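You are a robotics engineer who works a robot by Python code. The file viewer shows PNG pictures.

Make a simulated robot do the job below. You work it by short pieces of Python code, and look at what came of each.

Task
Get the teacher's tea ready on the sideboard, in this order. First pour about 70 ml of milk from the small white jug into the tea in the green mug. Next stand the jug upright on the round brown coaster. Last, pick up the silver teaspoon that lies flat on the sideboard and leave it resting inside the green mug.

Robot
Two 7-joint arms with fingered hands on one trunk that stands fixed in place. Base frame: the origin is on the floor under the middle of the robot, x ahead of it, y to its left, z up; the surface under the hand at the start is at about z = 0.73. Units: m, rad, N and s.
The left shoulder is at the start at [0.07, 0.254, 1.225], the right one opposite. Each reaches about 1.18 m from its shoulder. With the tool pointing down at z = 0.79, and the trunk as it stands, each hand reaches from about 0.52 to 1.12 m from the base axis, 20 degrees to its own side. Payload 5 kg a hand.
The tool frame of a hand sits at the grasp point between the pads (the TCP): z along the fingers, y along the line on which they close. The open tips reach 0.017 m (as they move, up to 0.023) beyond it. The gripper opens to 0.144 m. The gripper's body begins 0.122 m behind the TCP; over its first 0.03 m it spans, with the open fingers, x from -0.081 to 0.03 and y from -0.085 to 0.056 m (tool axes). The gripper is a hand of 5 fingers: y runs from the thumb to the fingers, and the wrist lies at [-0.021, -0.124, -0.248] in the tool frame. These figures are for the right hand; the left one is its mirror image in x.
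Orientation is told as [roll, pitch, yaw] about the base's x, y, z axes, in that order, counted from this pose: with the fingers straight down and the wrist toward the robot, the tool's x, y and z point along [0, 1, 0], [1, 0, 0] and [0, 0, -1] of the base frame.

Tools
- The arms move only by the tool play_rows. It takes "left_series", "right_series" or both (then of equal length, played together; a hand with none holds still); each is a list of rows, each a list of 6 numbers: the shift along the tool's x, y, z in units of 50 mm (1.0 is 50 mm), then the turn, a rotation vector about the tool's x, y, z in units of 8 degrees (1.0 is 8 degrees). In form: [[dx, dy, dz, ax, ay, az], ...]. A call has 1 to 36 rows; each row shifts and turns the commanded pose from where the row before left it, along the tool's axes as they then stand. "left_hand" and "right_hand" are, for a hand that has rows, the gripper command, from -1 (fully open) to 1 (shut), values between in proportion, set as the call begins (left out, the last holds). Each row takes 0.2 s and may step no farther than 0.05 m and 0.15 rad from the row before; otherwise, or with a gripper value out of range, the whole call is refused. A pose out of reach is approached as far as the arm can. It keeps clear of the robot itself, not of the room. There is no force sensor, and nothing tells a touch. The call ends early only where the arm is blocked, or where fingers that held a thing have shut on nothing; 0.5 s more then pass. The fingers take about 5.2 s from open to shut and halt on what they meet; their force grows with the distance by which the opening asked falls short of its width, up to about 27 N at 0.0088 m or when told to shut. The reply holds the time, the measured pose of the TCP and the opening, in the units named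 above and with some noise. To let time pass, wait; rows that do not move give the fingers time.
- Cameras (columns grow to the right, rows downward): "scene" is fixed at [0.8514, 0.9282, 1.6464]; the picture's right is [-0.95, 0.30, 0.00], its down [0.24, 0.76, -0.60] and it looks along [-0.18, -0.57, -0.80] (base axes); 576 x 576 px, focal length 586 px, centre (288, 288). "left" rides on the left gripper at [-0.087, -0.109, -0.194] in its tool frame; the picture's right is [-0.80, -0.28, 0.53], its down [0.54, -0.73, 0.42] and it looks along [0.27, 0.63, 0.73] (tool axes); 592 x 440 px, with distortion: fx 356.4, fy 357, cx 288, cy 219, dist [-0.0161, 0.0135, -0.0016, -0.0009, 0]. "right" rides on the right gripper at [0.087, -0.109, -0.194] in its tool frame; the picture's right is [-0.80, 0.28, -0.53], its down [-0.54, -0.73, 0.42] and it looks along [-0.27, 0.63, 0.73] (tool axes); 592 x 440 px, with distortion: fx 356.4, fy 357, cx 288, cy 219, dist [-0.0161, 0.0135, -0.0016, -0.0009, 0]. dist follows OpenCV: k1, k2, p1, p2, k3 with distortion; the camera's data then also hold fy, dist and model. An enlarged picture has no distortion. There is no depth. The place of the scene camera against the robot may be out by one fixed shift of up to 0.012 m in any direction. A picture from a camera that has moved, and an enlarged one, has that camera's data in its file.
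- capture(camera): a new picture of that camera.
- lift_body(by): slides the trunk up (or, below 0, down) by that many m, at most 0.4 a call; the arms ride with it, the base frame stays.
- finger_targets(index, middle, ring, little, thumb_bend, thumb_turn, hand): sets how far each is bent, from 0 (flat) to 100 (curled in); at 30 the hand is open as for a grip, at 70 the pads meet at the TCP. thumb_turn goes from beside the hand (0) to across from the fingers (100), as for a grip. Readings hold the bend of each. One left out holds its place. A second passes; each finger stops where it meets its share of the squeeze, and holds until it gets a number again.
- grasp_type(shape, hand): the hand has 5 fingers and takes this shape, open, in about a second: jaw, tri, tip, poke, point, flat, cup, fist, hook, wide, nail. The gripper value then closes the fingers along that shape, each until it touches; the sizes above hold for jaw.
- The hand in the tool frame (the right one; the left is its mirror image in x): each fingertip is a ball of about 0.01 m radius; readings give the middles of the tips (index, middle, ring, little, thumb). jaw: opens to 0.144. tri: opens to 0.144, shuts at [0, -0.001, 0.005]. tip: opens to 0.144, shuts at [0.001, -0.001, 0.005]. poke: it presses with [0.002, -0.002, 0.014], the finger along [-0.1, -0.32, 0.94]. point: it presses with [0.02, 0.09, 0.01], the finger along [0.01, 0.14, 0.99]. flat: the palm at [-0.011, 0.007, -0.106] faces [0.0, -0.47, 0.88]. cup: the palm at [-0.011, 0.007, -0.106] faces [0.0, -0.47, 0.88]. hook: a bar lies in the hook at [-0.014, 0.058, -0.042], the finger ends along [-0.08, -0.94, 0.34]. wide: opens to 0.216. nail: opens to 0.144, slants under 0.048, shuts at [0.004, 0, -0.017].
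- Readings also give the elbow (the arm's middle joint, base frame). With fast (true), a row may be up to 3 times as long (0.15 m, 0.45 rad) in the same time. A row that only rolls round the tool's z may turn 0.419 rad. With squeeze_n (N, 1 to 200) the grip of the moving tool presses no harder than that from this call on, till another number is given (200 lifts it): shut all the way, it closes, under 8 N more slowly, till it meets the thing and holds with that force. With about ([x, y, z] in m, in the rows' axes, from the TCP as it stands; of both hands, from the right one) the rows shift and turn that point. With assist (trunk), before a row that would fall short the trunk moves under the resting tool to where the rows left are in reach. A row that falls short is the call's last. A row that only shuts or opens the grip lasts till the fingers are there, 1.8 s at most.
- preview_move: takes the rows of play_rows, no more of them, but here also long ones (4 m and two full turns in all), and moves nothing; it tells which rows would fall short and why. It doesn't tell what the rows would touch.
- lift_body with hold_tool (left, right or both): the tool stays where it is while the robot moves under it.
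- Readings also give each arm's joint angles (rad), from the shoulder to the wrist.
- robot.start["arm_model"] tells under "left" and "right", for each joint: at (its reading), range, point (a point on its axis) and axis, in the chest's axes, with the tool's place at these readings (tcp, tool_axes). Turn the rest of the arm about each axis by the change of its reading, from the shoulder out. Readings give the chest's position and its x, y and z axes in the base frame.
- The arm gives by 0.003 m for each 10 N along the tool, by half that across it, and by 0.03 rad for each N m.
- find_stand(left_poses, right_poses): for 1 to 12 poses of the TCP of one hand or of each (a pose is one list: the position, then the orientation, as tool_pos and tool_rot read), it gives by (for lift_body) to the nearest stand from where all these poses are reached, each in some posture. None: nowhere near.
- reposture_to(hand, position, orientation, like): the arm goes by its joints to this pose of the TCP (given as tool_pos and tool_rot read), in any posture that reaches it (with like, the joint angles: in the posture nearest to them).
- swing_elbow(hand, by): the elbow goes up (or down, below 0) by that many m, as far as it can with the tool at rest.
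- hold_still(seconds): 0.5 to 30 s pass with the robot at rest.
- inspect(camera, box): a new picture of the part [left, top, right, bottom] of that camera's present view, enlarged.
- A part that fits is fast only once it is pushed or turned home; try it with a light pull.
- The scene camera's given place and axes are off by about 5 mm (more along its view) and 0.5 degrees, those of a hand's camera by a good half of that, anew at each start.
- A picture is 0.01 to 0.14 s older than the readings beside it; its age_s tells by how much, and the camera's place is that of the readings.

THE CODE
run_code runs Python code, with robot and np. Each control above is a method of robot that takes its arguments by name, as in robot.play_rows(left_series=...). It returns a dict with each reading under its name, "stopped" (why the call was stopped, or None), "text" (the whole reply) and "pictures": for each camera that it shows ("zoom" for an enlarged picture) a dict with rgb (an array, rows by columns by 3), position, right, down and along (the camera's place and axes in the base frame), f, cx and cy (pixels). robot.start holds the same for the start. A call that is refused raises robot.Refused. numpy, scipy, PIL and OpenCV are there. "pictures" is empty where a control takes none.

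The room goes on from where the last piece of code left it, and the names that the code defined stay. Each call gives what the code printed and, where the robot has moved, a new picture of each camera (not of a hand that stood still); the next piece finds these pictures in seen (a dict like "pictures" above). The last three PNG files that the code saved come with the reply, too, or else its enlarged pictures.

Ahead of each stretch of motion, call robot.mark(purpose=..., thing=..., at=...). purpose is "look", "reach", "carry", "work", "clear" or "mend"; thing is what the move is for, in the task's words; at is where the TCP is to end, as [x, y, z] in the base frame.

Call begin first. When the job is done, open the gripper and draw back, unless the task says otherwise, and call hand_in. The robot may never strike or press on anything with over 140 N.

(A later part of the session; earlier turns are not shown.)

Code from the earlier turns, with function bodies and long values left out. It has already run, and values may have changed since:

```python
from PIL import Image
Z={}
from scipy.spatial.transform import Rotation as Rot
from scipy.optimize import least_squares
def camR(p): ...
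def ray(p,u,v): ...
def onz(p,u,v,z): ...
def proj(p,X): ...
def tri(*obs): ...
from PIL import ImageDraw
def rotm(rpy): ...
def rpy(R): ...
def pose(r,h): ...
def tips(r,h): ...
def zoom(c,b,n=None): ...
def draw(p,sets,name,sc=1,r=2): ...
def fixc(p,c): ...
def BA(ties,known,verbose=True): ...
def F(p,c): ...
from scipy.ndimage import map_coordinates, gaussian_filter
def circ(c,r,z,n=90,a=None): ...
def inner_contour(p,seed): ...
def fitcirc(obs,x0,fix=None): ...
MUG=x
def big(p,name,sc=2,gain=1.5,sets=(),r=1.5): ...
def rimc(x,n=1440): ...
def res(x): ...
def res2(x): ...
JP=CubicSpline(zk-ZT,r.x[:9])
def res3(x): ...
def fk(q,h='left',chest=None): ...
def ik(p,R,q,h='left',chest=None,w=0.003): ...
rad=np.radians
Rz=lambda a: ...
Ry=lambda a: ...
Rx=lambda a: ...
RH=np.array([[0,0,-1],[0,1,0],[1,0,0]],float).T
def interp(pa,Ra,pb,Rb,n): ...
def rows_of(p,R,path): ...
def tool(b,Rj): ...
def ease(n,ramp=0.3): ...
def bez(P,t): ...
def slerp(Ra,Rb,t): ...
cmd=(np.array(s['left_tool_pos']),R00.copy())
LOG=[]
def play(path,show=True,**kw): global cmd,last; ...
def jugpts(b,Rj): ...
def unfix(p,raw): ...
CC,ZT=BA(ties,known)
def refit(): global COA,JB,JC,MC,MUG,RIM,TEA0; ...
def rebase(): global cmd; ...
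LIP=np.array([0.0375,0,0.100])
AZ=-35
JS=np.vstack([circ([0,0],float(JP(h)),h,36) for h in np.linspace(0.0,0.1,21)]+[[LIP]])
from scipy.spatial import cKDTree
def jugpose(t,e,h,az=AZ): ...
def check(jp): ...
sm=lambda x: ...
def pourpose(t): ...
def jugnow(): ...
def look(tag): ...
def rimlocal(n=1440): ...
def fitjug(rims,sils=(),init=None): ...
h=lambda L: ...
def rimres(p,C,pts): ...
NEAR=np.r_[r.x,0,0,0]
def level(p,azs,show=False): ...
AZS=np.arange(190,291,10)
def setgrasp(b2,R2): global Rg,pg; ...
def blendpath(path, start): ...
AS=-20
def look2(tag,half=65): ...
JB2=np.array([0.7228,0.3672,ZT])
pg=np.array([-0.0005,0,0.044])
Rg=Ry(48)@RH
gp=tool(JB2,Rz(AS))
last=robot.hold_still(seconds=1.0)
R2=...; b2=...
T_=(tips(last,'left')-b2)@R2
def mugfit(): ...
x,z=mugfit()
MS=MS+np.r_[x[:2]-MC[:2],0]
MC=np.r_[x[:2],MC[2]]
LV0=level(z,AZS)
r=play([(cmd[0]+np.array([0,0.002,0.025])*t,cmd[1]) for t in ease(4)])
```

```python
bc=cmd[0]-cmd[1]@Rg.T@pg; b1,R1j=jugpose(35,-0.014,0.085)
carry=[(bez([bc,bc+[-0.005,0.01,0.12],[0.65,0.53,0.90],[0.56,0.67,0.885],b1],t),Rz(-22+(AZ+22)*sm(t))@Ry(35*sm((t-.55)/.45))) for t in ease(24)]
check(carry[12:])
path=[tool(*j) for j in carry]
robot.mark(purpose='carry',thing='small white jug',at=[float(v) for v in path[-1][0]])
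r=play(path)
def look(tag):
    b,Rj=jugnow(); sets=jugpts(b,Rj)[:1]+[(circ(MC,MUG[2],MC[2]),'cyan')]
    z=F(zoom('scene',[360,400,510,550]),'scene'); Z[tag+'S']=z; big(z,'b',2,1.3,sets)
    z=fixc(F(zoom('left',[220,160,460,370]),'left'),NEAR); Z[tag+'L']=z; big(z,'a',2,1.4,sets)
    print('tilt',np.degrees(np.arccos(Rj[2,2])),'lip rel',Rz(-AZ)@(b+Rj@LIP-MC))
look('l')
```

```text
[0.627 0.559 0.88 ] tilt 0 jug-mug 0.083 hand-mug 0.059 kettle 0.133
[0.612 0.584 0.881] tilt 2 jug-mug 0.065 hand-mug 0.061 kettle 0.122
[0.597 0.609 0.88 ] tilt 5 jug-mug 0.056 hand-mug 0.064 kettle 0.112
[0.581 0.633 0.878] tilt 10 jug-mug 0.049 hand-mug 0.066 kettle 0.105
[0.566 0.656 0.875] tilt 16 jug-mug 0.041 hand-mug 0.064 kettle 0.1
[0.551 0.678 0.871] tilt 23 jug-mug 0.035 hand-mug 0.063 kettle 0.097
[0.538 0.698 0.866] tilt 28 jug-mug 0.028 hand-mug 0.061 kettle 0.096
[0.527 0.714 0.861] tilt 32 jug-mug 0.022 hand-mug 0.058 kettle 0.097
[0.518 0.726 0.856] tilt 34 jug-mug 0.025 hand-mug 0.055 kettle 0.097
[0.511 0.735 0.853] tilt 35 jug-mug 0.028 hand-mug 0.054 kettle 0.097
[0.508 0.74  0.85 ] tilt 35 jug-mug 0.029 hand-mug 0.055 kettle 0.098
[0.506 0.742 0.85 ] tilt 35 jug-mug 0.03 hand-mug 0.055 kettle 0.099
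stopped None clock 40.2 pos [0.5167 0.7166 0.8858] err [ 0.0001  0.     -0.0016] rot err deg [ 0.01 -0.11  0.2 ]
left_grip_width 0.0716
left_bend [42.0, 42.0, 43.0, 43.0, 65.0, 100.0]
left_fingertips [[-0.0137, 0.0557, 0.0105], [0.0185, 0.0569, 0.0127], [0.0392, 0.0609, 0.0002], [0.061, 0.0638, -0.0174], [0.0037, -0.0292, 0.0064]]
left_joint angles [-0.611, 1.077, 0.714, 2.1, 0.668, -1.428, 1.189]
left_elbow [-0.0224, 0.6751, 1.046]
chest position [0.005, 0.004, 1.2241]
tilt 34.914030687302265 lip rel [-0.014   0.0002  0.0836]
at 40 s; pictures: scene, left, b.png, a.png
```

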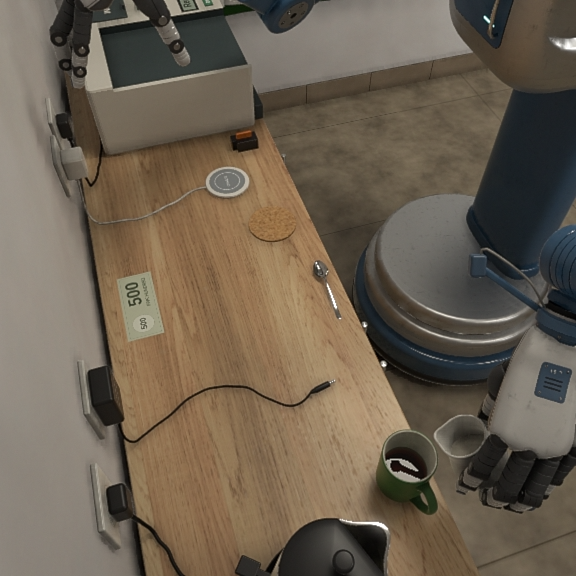

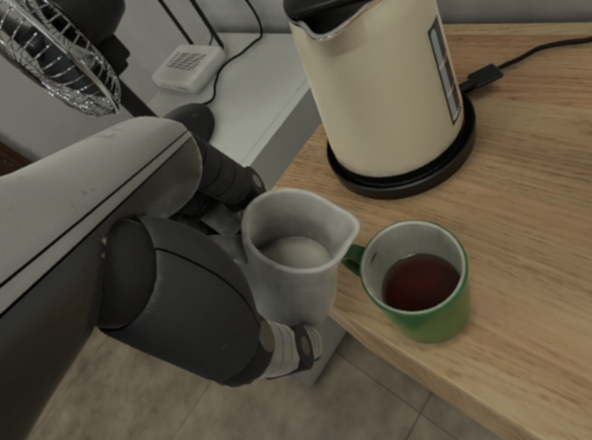

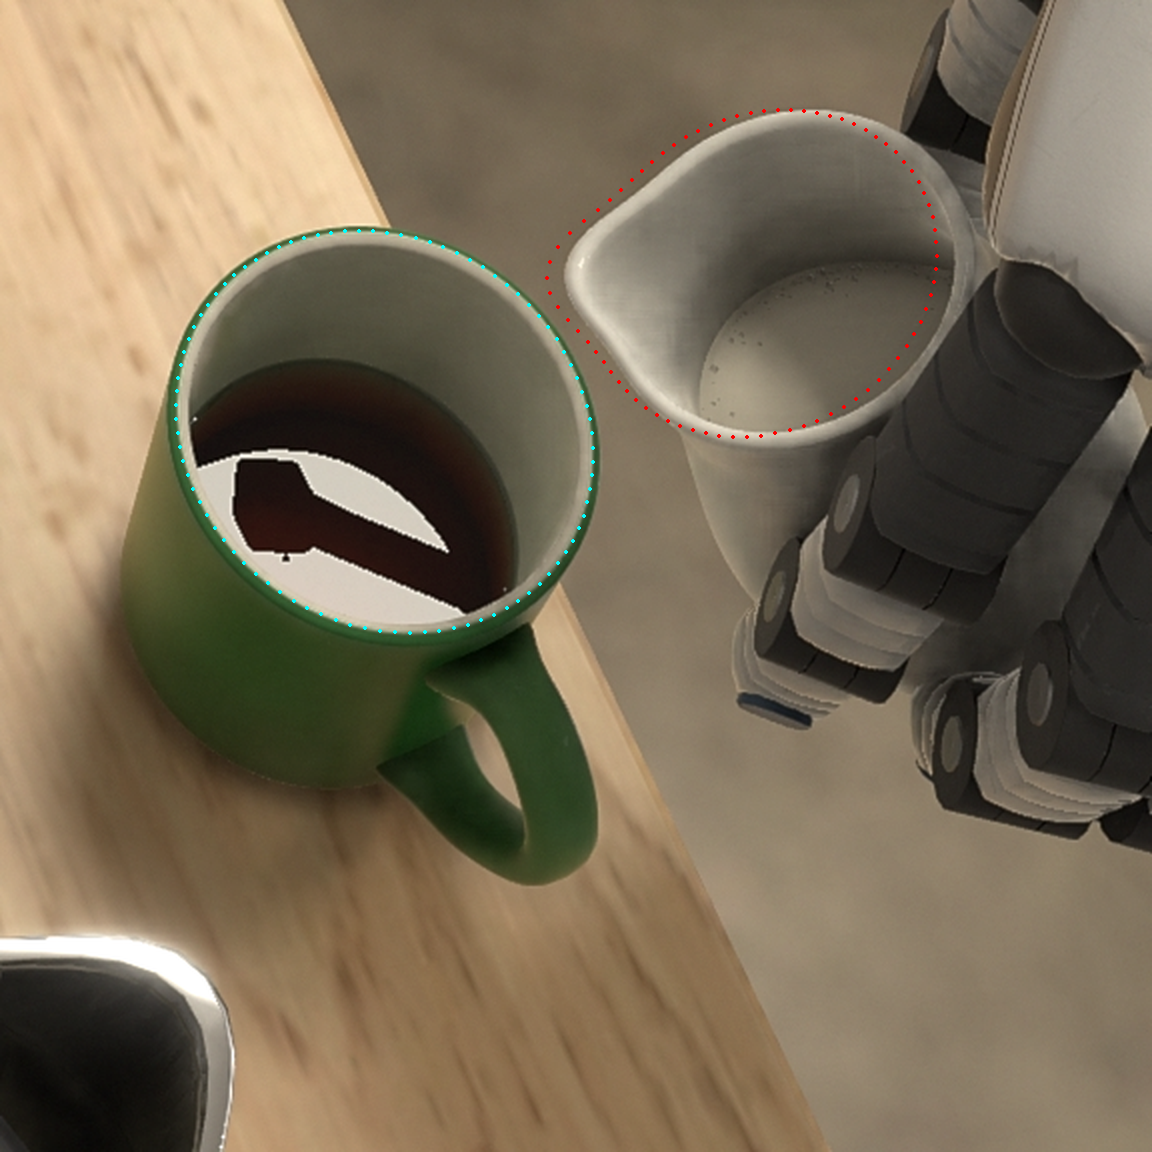

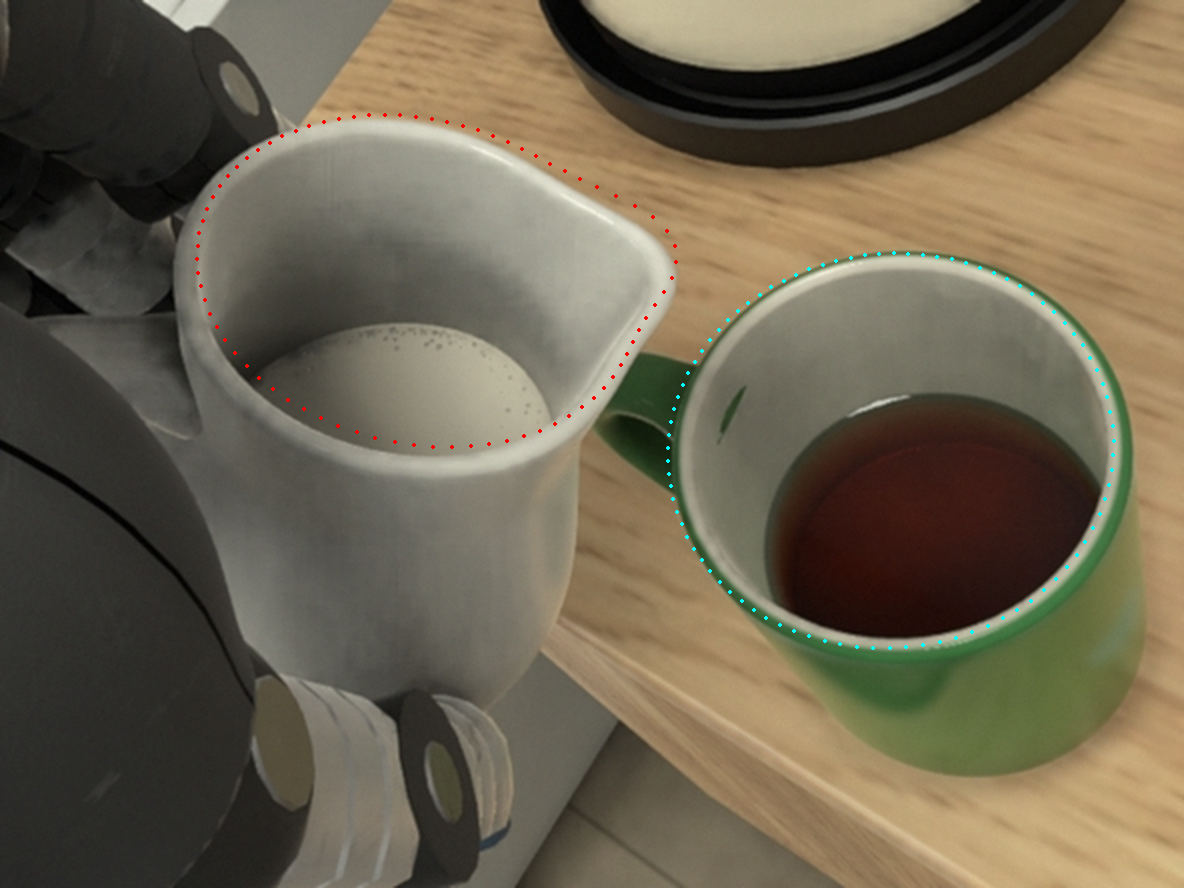

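```python
b2,R2=fitjug([(Z['lS'],h([(575,272),(595,235),(660,185),(720,142),(800,118),(870,130),(930,172),(963,245),(950,320),(860,415),(780,438),(700,428),(645,388),(600,330)])),
(Z['lL'],h([(664,280),(640,240),(580,203),(510,160),(440,134),(370,126),(290,140),(225,180),(190,245),(197,320),(240,388),(320,442),(420,464),(510,457),(575,422),(620,358),(648,315)]))],
[(Z['lS'],h([(686,455),(705,520),(745,590)])),(Z['lL'],h([(578,470),(574,560),(548,640),(500,697)]))])
T_=(tips(last,'left')-b2)@R2; print(T_, np.hypot(T_[:,0],T_[:,1])-JP(T_[:,2]))
print('jug ypr',Rot.from_matrix(R2).as_euler('ZYX',degrees=True))
setgrasp(b2,R2)
def pourpose(t): return jugpose(t,np.interp(t,[35,55,70],[-.014,-.011,-.011]),np.interp(t,[35,45,55,62,72],[.085,.055,.035,.028,.022]))
check([pourpose(t) for t in range(35,78,5)])
path=blendpath([tool(*pourpose(35+19*t)) for t in ease(10)],tool(*pourpose(35)))
print(robot.preview_move(left_series=rows_of(*cmd,path+[tool(*pourpose(t)) for t in range(56,84,3)]))['text'])
robot.mark(purpose='work',thing='pour milk from the small white jug into the green mug',at=[float(v) for v in tool(*pourpose(70))[0]])
r=play(path); look('m')
```

```text
shift [-0.0012  0.0008 -0.0031] rot deg [ 1.7556  0.1931 -2.0627] sd [0.2936 0.2892 0.7765] cam [-0.0019  0.0001  0.0003] res 1.91
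tilt 35.11802197121804 lip rel [-0.0169 -0.0011  0.0816]
[[ 0.0123  0.0402  0.0472]
 [-0.0102  0.039   0.0241]
 [-0.0342  0.0412  0.0194]
 [-0.0623  0.042   0.0178]
 [ 0.0027 -0.0458  0.0415]] [0.0055 0.0049 0.0194 0.0415 0.0083]
jug ypr [-37.2635  35.116    0.4041]
pg [-0.0009 -0.0166  0.0478] Rg [-3.5292 47.9803  3.0223]
[0.506 0.742 0.85 ] tilt 35 jug-mug 0.03 hand-mug 0.055 kettle 0.099
[0.503 0.744 0.842] tilt 40 jug-mug 0.024 hand-mug 0.047 kettle 0.098
[0.5   0.746 0.836] tilt 45 jug-mug 0.019 hand-mug 0.04 kettle 0.097
[0.498 0.748 0.834] tilt 50 jug-mug 0.017 hand-mug 0.037 kettle 0.096
[0.496 0.749 0.833] tilt 55 jug-mug 0.014 hand-mug 0.034 kettle 0.094
[0.495 0.75  0.837] tilt 60 jug-mug 0.014 hand-mug 0.034 kettle 0.092
[0.494 0.751 0.843] tilt 65 jug-mug 0.015 hand-mug 0.035 kettle 0.089
[0.493 0.751 0.849] tilt 70 jug-mug 0.016 hand-mug 0.036 kettle 0.086
[0.494 0.751 0.857] tilt 75 jug-mug 0.018 hand-mug 0.038 kettle 0.083
every row is in reach
left fingertips at the last pose, as now bent (base frame): [[0.559, 0.755, 0.866], [0.537, 0.769, 0.884], [0.532, 0.774, 0.908], [0.528, 0.777, 0.936], [0.503, 0.689, 0.873]]
stopped None clock 42.7 pos [0.5185 0.7143 0.8605] err [ 0.0003  0.0008 -0.0018] rot err deg [ 0.06 -0.05 -0.18]
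left_grip_width 0.0717
left_bend [42.0, 42.0, 43.0, 43.0, 65.0, 100.0]
left_fingertips [[-0.0137, 0.0557, 0.0105], [0.0185, 0.0569, 0.0127], [0.0392, 0.0609, 0.0002], [0.061, 0.0638, -0.0174], [0.0037, -0.0292, 0.0064]]
left_joint angles [-0.545, 1.389, 0.387, 2.049, 0.646, -1.588, 1.386]
left_elbow [0.0585, 0.7141, 1.1484]
chest position [0.0054, 0.004, 1.2241]
tilt 53.991973674313876 lip rel [-0.0113  0.0007  0.0352]
at 43 s; pictures: scene, left, b.png, a.png
```

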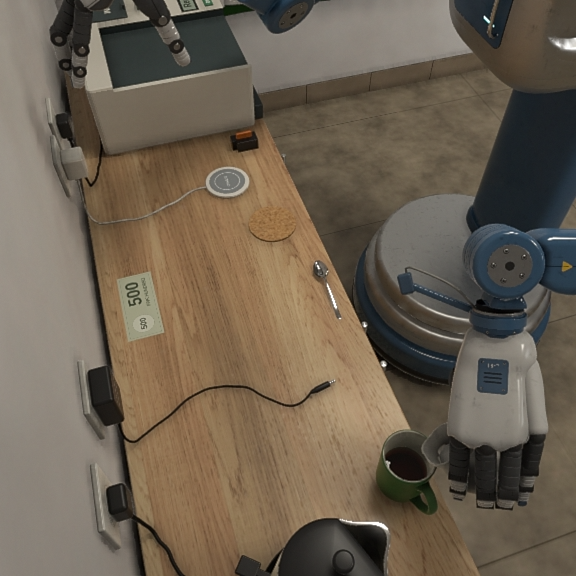

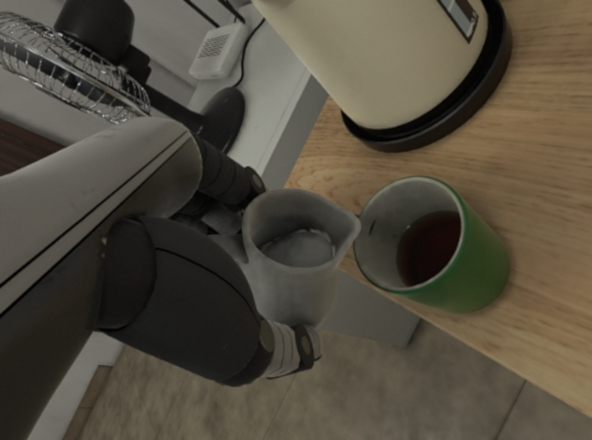

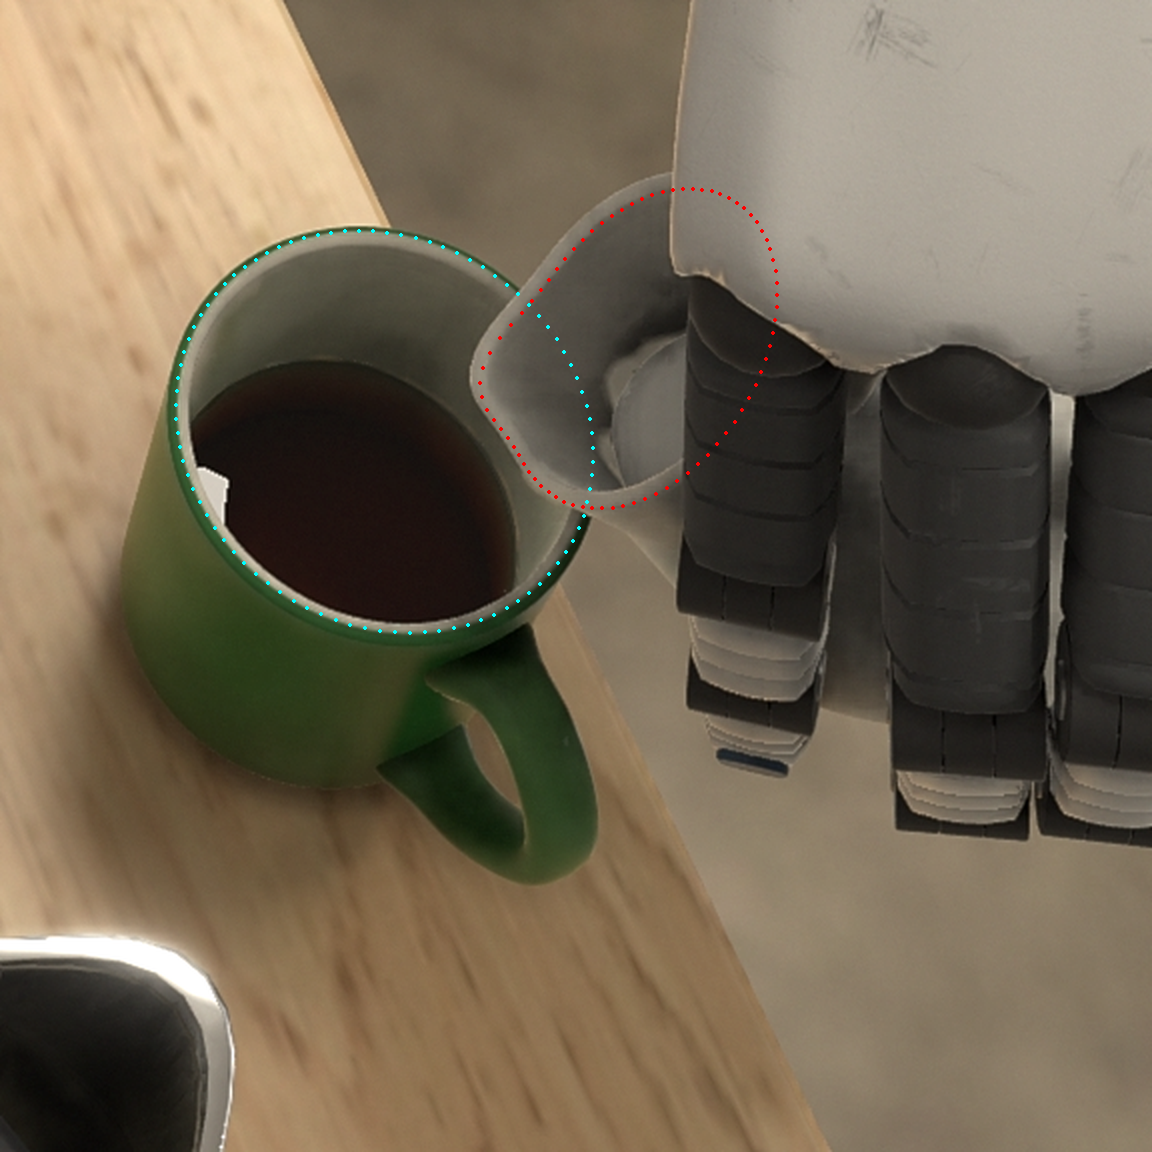

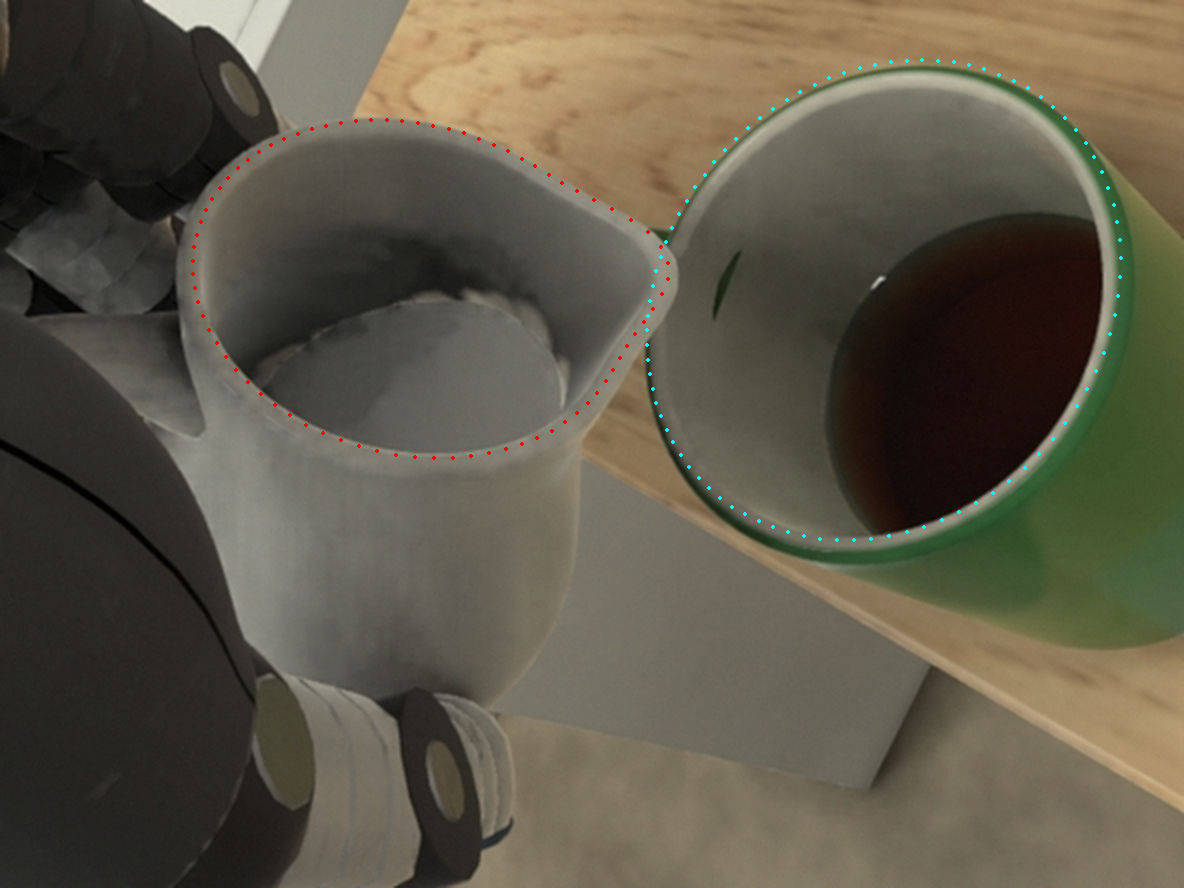

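```python
TILT=54
def pour_to(t1,n,hold=5):
    global TILT
    path=[tool(*pourpose(TILT+(t1-TILT)*t)) for t in ease(n)]; path+=[path[-1]]*hold
    play(path); TILT=t1
def readlevel(tag):
    z=F(zoom('scene',[360,420,456,516]),'scene'); Z[tag]=z
    lv=level(z,AZS,True); print(lv.round(1)); print('ml',((lv+53.8)*np.pi*34.9**2/1000).round(0))
pour_to(63,12); look('n'); readlevel('lev1')
```

```text
stopped None clock 47.7 pos [0.5193 0.7141 0.8627] err [ 0.0003  0.0012 -0.0002] rot err deg [-0.35 -0.13  0.08]
left_grip_width 0.0717
left_bend [42.0, 42.0, 43.0, 43.0, 65.0, 100.0]
left_fingertips [[-0.0137, 0.0557, 0.0105], [0.0185, 0.0569, 0.0127], [0.0392, 0.0609, 0.0002], [0.061, 0.0638, -0.0174], [0.0037, -0.0292, 0.0064]]
left_joint angles [-0.578, 1.665, 0.236, 2.011, 0.78, -1.559, 1.536]
left_elbow [0.1279, 0.7199, 1.2509]
chest position [0.007, 0.004, 1.2245]
tilt 62.693512204193546 lip rel [-0.0114  0.0012  0.0275]
[-34.7 -51.5 -50.1 -50.1 -50.1 -50.  -49.9 -49.8 -49.7 -49.8 -49.7]
ml [73.  9. 14. 14. 14. 15. 15. 15. 16. 15. 16.]
at 51 s; pictures: scene, left, b.png, a.png, strip.png
```

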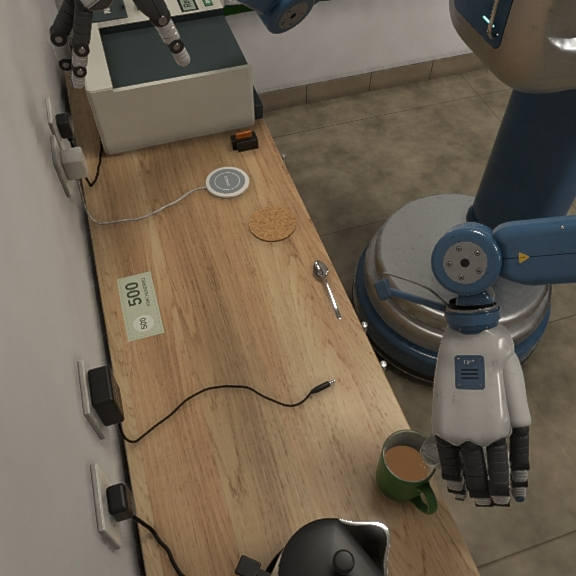

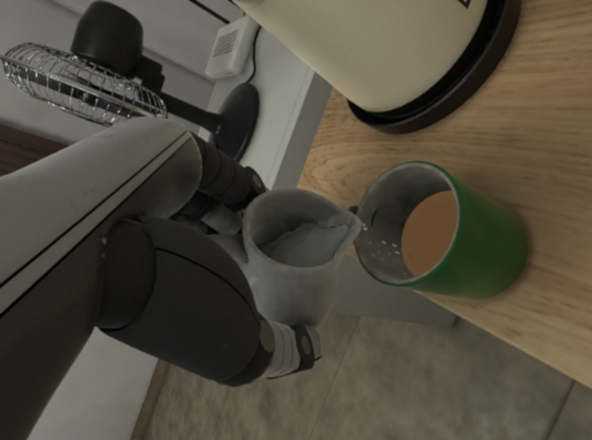

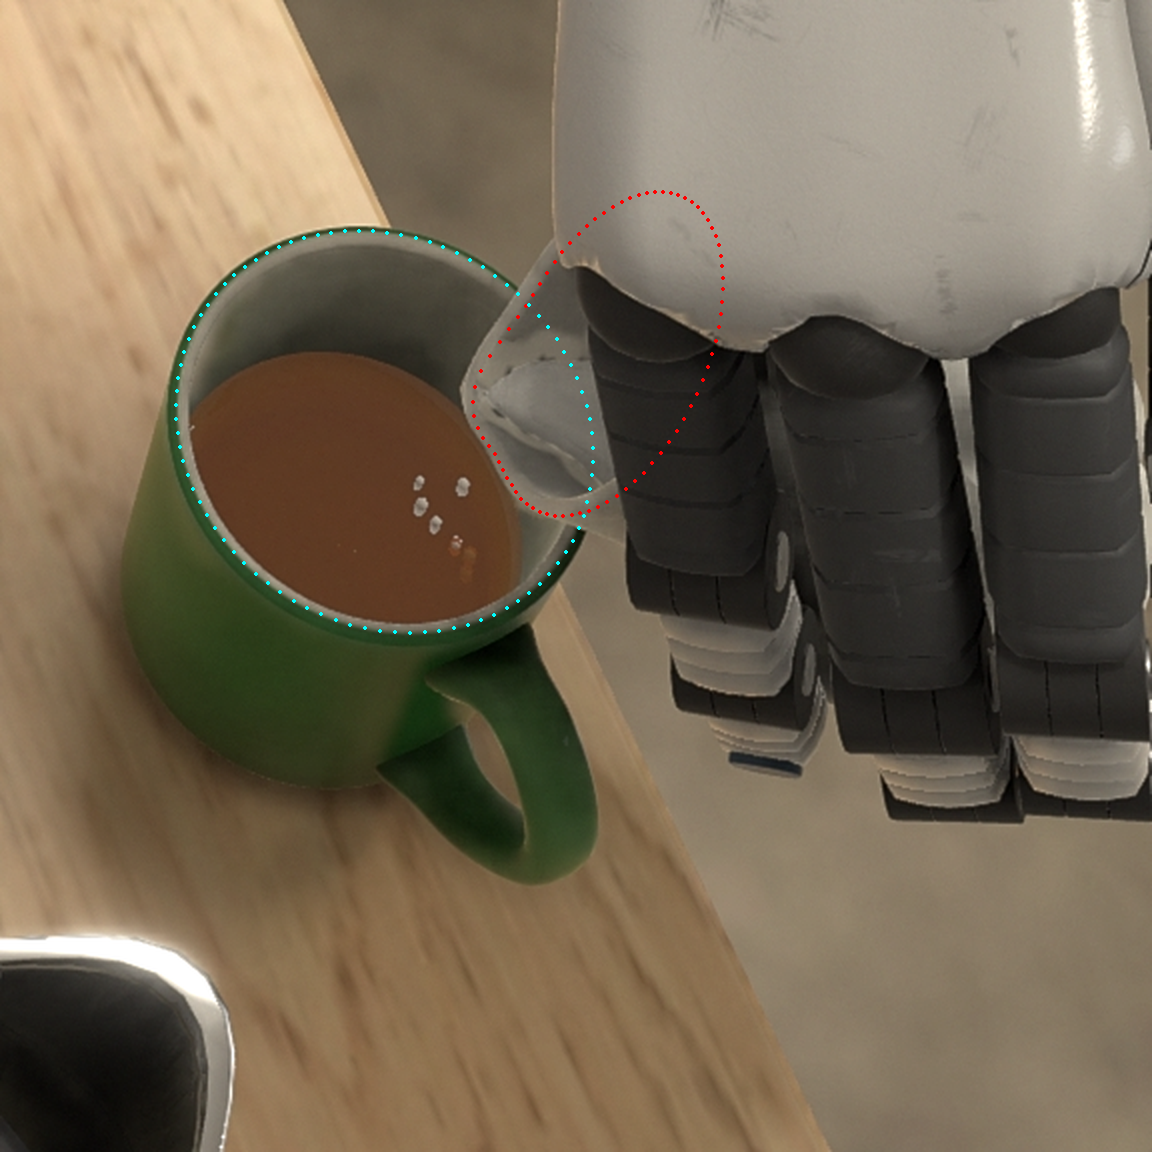

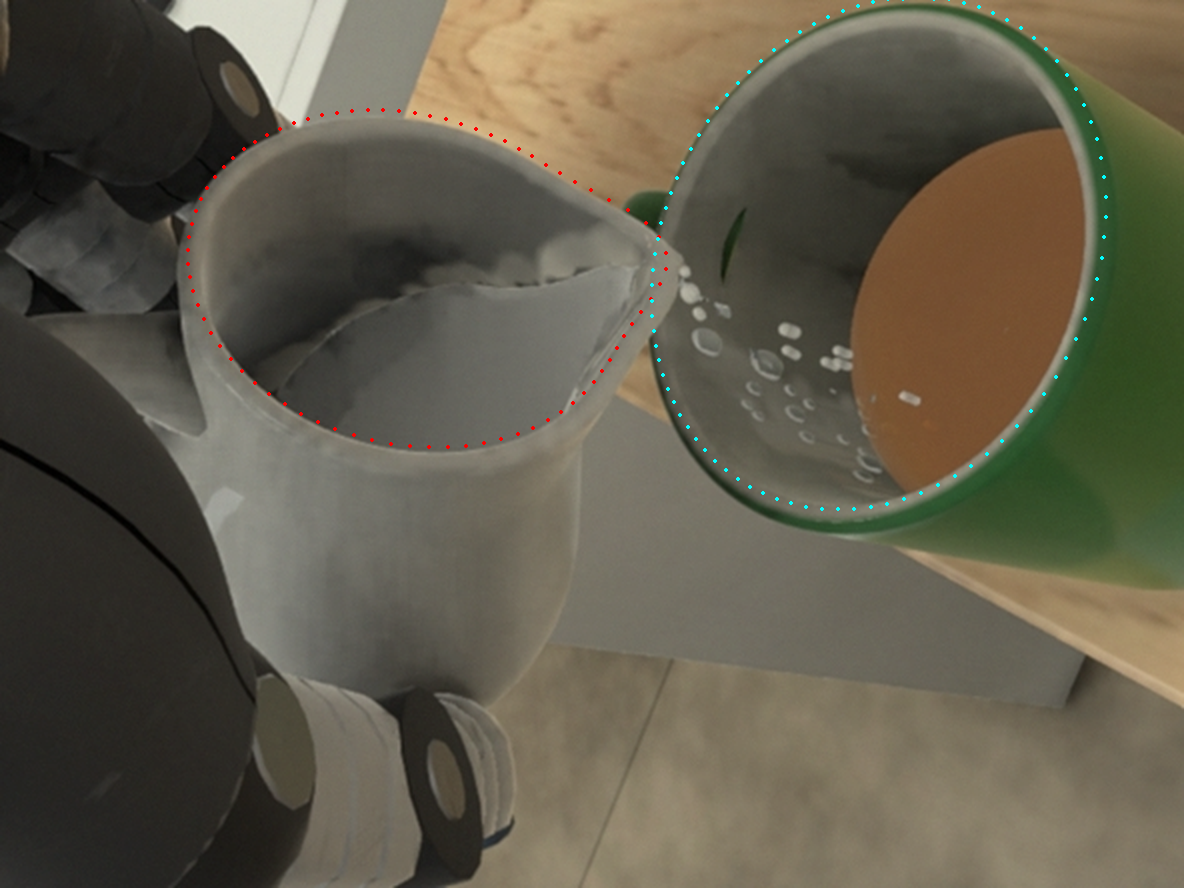

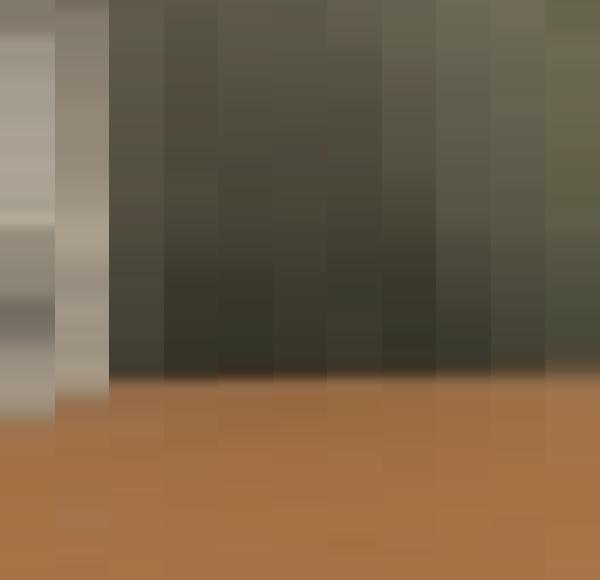

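```python
def pourpose(t): return jugpose(t,np.interp(t,[0,35,55,70],[-.005,0,.001,.001]),np.interp(t,[0,20,35,45,55,63,72,80],[.14,.125,.095,.068,.045,.033,.024,.02]))
check([pourpose(t) for t in (0,10,20,30,40,45,50,55,60,63,66,70,75,80)])
def level2(p,azs=np.arange(262,303,5)):
    im=p['rgb'][...,0].astype(np.float32); zz=np.arange(MC[2]-0.056,MC[2]-0.022,0.0001); out=[]
    rr=np.interp(zz,[MC[2]-0.055,MC[2]],[0.0347,0.036])
    for a in azs:
        uv=proj(p,np.c_[MC[0]+rr*np.cos(rad(a)),MC[1]+rr*np.sin(rad(a)),zz])
        g=gaussian_filter(map_coordinates(im,[uv[:,1],uv[:,0]],order=1),5,order=1); out.append(zz[np.argmin(g)])
    return ((np.array(out)-MC[2])*1000+53.7)*np.pi*34.9**2/1000
print(level2(Z['lev1']).round(1),level2(Z['nS']).round(1))
```

```text
[0.555 0.708 0.865] tilt 0 jug-mug 0.039 hand-mug 0.059 kettle 0.09
[0.543 0.717 0.865] tilt 10 jug-mug 0.036 hand-mug 0.067 kettle 0.094
[0.531 0.725 0.869] tilt 20 jug-mug 0.034 hand-mug 0.073 kettle 0.095
[0.522 0.731 0.862] tilt 30 jug-mug 0.029 hand-mug 0.064 kettle 0.093
[0.514 0.737 0.854] tilt 40 jug-mug 0.025 hand-mug 0.052 kettle 0.091
[0.511 0.739 0.849] tilt 45 jug-mug 0.02 hand-mug 0.044 kettle 0.091
[0.508 0.741 0.846] tilt 50 jug-mug 0.016 hand-mug 0.039 kettle 0.09
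[0.506 0.742 0.843] tilt 55 jug-mug 0.012 hand-mug 0.034 kettle 0.087
[0.504 0.743 0.845] tilt 60 jug-mug 0.012 hand-mug 0.032 kettle 0.085
[0.504 0.744 0.846] tilt 63 jug-mug 0.011 hand-mug 0.031 kettle 0.083
[0.503 0.744 0.848] tilt 66 jug-mug 0.011 hand-mug 0.031 kettle 0.082
[0.503 0.744 0.852] tilt 70 jug-mug 0.011 hand-mug 0.031 kettle 0.079
[0.504 0.744 0.858] tilt 75 jug-mug 0.013 hand-mug 0.032 kettle 0.076
[0.505 0.743 0.864] tilt 80 jug-mug 0.014 hand-mug 0.033 kettle 0.073
[14.5 15.3 14.9 14.9 15.7 15.7 16.1 16.8 19.5] [13.4 12.2 13.4 14.2 14.9 14.2 12.6 19.1 16.8]
at 51 s; pictures: none, as the robot has not moved
```

```python
robot.mark(purpose='work',thing='pour milk from the small white jug into the green mug',at=[float(v) for v in tool(*pourpose(73))[0]])
def quiet(path):
    global cmd,last
    last=robot.play_rows(left_series=rows_of(*cmd,path)); cmd=path[-1]; LOG.append(last); return last['stopped']
path=[tool(*pourpose(63+7.5*t)) for t in ease(8,0.2)]
path[:4]=blendpath(path[:4],tool(*pourpose(63)))
st=quiet(path); TILT=70.5; shots=[]; waits=0
for i in range(14):
    z=F(zoom('scene',[360,420,456,516]),'scene'); shots.append(z); v=level2(z,np.arange(262,296,4)); V_=np.median(v)
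    print(i,last['clock'],TILT,round(V_,1),v.round(0))
    if st or V_>=66.5 or np.median(np.abs(v-V_))>3: break
    d=2.0 if V_<52 else 1.2 if V_<60 else 0.6 if V_<64 else 0
    if d and TILT<77:
        st=quiet([tool(*pourpose(TILT+d*t)) for t in (0.5,1)]); TILT+=d
    else:
        waits+=1
        if waits>4: break
r=play([tool(*pourpose(TILT+(42-TILT)*t)) for t in ease(7,0.2)])
Image.fromarray(shots[-1]['rgb']).save('lastshot.png')
z=F(zoom('scene',[360,420,456,516]),'scene'); Z['lev2']=z; print(level2(z,np.arange(200,296,8)).round(1)); big(z,'b',2,1.3)
z=fixc(F(zoom('left',[220,160,520,380]),'left'),NEAR); Z['oL']=z; big(z,'a',2,1.4,jugpts(*jugnow())[:1])
```

```text
0 53.6 70.5 34.8 [36. 36. 35. 35. 35. 35. 35. 34. 34.]
1 55.2 72.5 33.3 [31. 31. 31. 32. 33. 34. 35. 36. 37.]
2 57.1 74.5 55.1 [57. 59. 57. 55. 55. 39. 54. 60. 17.]
3 59.1 75.7 60.5 [64. 63. 63. 63. 47. 60. -2. -3. 51.]
stopped None clock 62.6 pos [0.5301 0.7082 0.888 ] err [0.0014 0.0021 0.0001] rot err deg [0.13 0.04 0.32]
left_grip_width 0.0718
left_bend [42.0, 42.0, 43.0, 43.0, 65.0, 100.0]
left_fingertips [[-0.0137, 0.0557, 0.0105], [0.0185, 0.0569, 0.0127], [0.0392, 0.0609, 0.0002], [0.061, 0.0638, -0.0174], [0.0044, -0.0287, 0.0065]]
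left_joint angles [-0.531, 1.21, 0.56, 2.086, 0.644, -1.546, 1.302]
left_elbow [0.0188, 0.6974, 1.0843]
chest position [0.0058, 0.0043, 1.2234]
[61.6 61.6 61.6 61.6 62.  62.  61.6 61.2 62.  39.  37.1 30.2]
at 63 s; pictures: scene, left, lastshot.png, b.png, a.png
```

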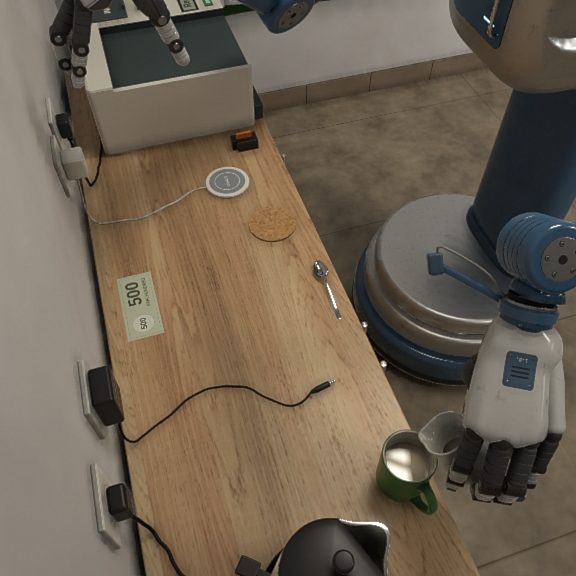

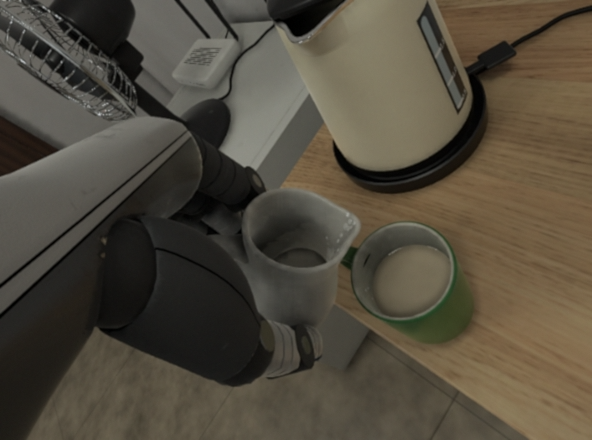

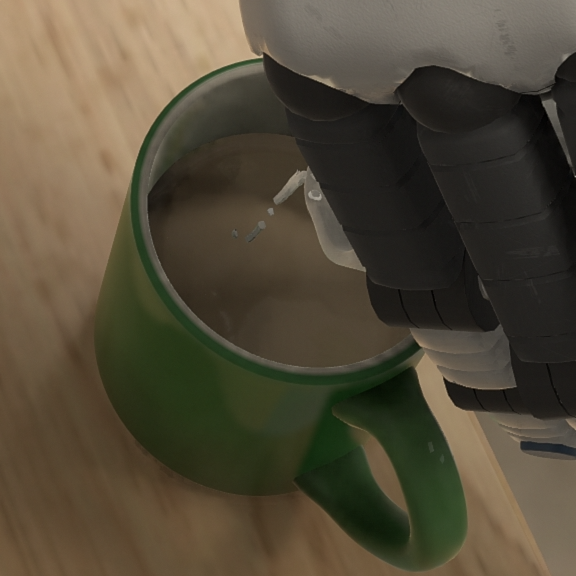

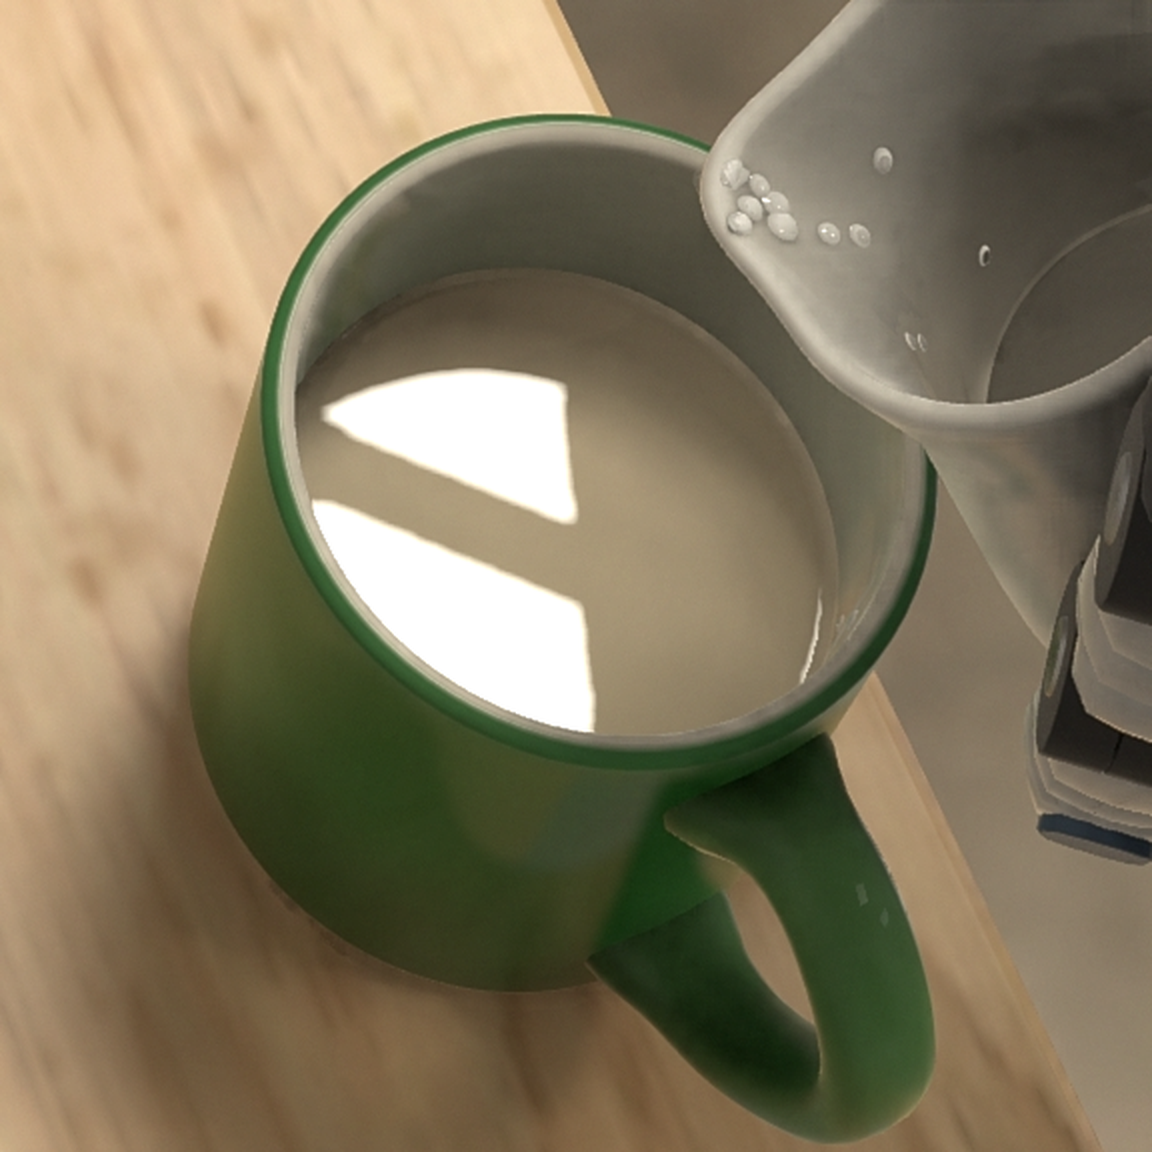

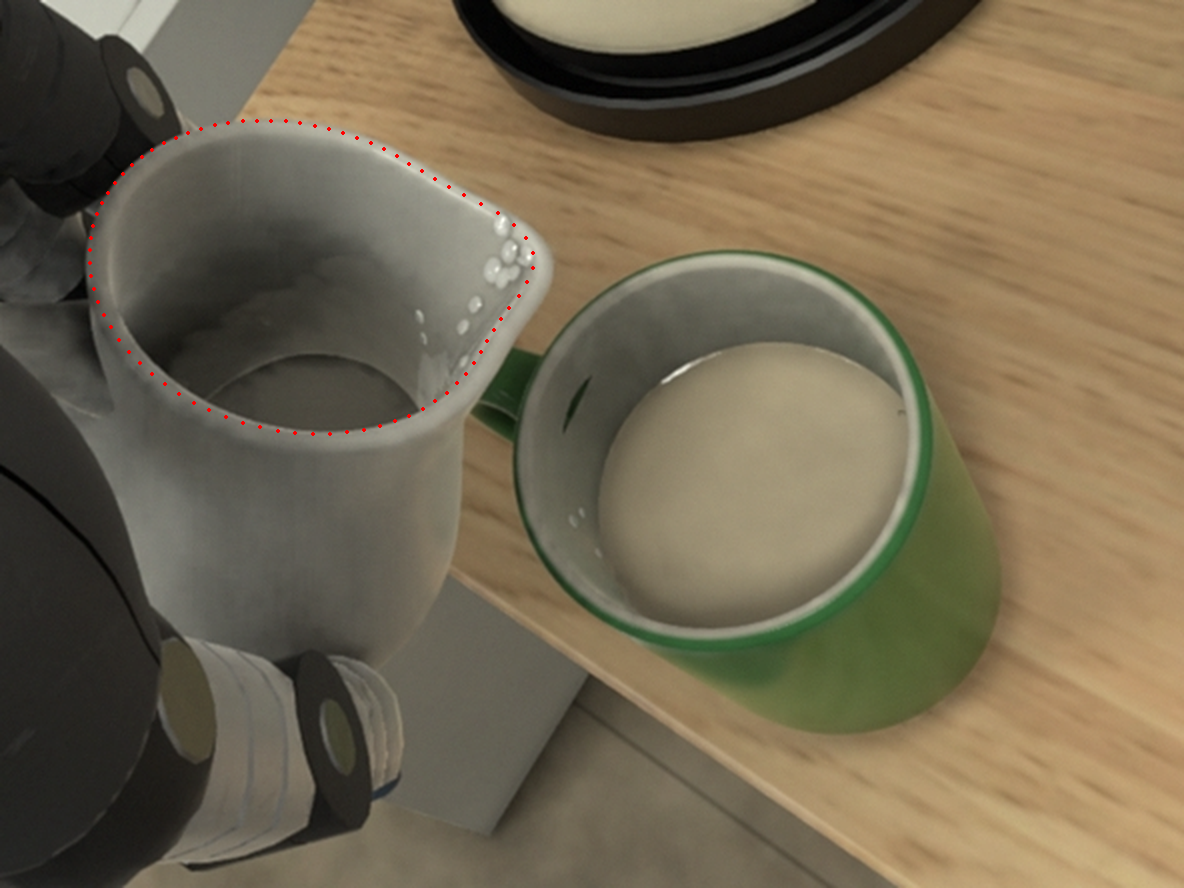

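```python
def rimfit(p,rng=None):
    # green/white boundary, searched along the model's radii
    im=p['rgb'].astype(float); g=gaussian_filter((im[...,1]-im[...,0])/(im[...,1]+im[...,0]+1),0.6); pts=[]
    for a in np.linspace(0,2*np.pi,120,endpoint=False):
        rr=np.arange(0.033,0.045,0.00005); uv=proj(p,np.c_[MC[0]+rr*np.cos(a),MC[1]+rr*np.sin(a),np.full(len(rr),MC[2])])
        val=map_coordinates(g,[uv[:,1],uv[:,0]],order=1); i=np.where(val>0.09)[0]
        if len(i) and i[0]>0: pts.append(uv[i[0]])
    P=np.array([onz(p,u,v,MC[2]) for u,v in pts])
    r=least_squares(lambda y:1000*(np.linalg.norm(P[:,:2]-y[:2],axis=1)-y[2]),np.r_[MC[:2],.0384],loss='cauchy',f_scale=.2).x
    q=dict(p); k=0.0384/r[2]; q['position']=MC+(np.array(p['position'])-np.r_[r[:2],MC[2]])*k
    print('rim',r); return q
def unwrap(p,azs,r0=0.0355):
    zz=np.arange(MC[2]-0.07,MC[2]-0.025,0.0002); S=[]
    for a in azs:
        uv=proj(p,np.c_[np.full(len(zz),MC[0]+r0*np.cos(rad(a))),np.full(len(zz),MC[1]+r0*np.sin(rad(a))),zz])
        S.append(np.array([map_coordinates(p['rgb'][...,k].astype(float),[uv[:,1],uv[:,0]],order=1) for k in range(3)]).T)
    return np.array(S).transpose(1,0,2)[::-1]
views=[rimfit(Z[k]) for k in('lev0','lev2','lL','oL')]
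ims=[]
for p in views:
    d=MC-p['position']; a0=np.degrees(np.arctan2(d[1],d[0])); print(a0,np.degrees(np.arctan2(np.hypot(*d[:2]),-d[2])))
    ims.append(unwrap(p,a0+np.arange(-90,90,0.2)))
im=Image.fromarray(np.clip(np.vstack(ims)*1.9,0,255).astype(np.uint8)); d=ImageDraw.Draw(im); n=ims[0].shape[0]
for j in range(4):
    for zmm in range(30,70,5):
        y=j*n+(zmm-25)*5; d.text((2,y-5),str(zmm),fill='yellow')
        for x in range(20,900,20): d.point((x,y),fill='yellow')
im.save('a.png')
```

```text
rim [0.5899 0.6835 0.0384]
rim [0.59   0.6835 0.0384]
rim [0.5903 0.682  0.038 ]
rim [0.5903 0.6825 0.0381]
-136.7688991237179 23.66034768811888
-136.76180024362634 23.65538522677365
49.495768776260995 25.71997426807285
70.42985146871018 26.691689957057367
at 63 s; pictures: a.png
```

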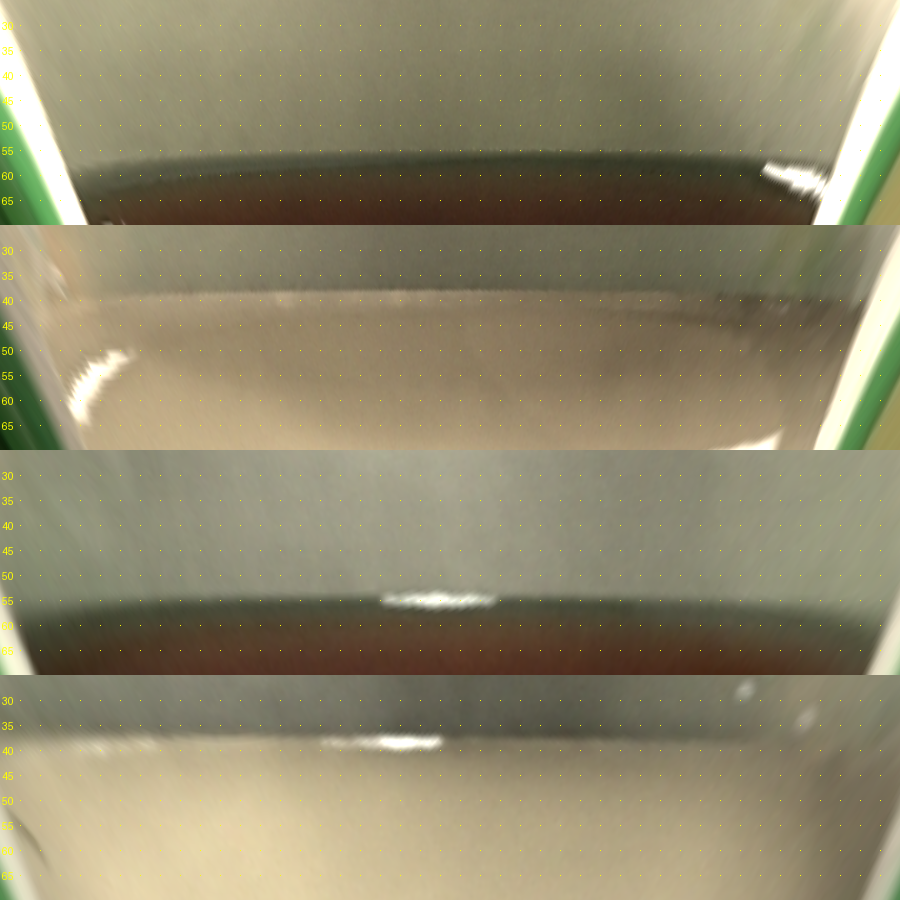

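```python
robot.mark(purpose='work',thing='pour milk from the small white jug into the green mug',at=[float(v) for v in tool(*pourpose(78))[0]])
ts=list(42+36*ease(13,0.45))+[78]*10+list(78-36*ease(7,0.2))
r=play([tool(*pourpose(t)) for t in ts])
z=F(zoom('scene',[360,420,456,516]),'scene'); print(level2(z,np.arange(200,272,8)).round(1))
z=fixc(F(zoom('left',[220,160,520,380]),'left'),NEAR); Z['pL']=z; big(z,'c',2,1.4,jugpts(*jugnow())[:1])
z=F(zoom('scene',[360,420,456,516]),'scene'); Z['lev3']=z; print(level2(z,np.arange(200,272,8)).round(1)); big(z,'b',2,1.3)
def strips(keys):
    ims=[]
    for p in [rimfit(Z[k]) for k in keys]:
        d=MC-p['position']; ims.append(unwrap(p,np.degrees(np.arctan2(d[1],d[0]))+np.arange(-90,90,0.2)))
    im=Image.fromarray(np.clip(np.vstack(ims)*1.9,0,255).astype(np.uint8)); d=ImageDraw.Draw(im); n=ims[0].shape[0]
    for j in range(len(ims)):
        for zmm in range(30,70,5):
            y=j*n+(zmm-25)*5; d.text((2,y-5),str(zmm),fill='yellow')
            for x in range(20,900,20): d.point((x,y),fill='yellow')
    im.save('a.png')
strips(['lev2','lev3','oL','pL'])
```

```text
stopped None clock 69.1 pos [0.528  0.7061 0.8872] err [-0.0007  0.     -0.0007] rot err deg [ 0.04 -0.11 -0.2 ]
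left_grip_width 0.0718
left_bend [42.0, 42.0, 43.0, 43.0, 65.0, 100.0]
left_fingertips [[-0.0137, 0.0557, 0.0105], [0.0185, 0.0569, 0.0127], [0.0392, 0.0609, 0.0002], [0.061, 0.0638, -0.0174], [0.0044, -0.0287, 0.0065]]
left_joint angles [-0.539, 1.206, 0.569, 2.089, 0.648, -1.543, 1.297]
left_elbow [0.0197, 0.697, 1.0817]
chest position [0.0047, 0.003, 1.224]
[73.1 72.7 73.1 73.1 73.5 73.1 73.1 73.9  6.1]
[72.7 72.7 73.1 73.1 73.1 73.1 73.9 73.5  6.1]
rim [0.59   0.6835 0.0384]
rim [0.59   0.6835 0.0384]
rim [0.5903 0.6825 0.0381]
rim [0.588  0.6823 0.038 ]
at 70 s; pictures: scene, c.png, b.png, a.png
```

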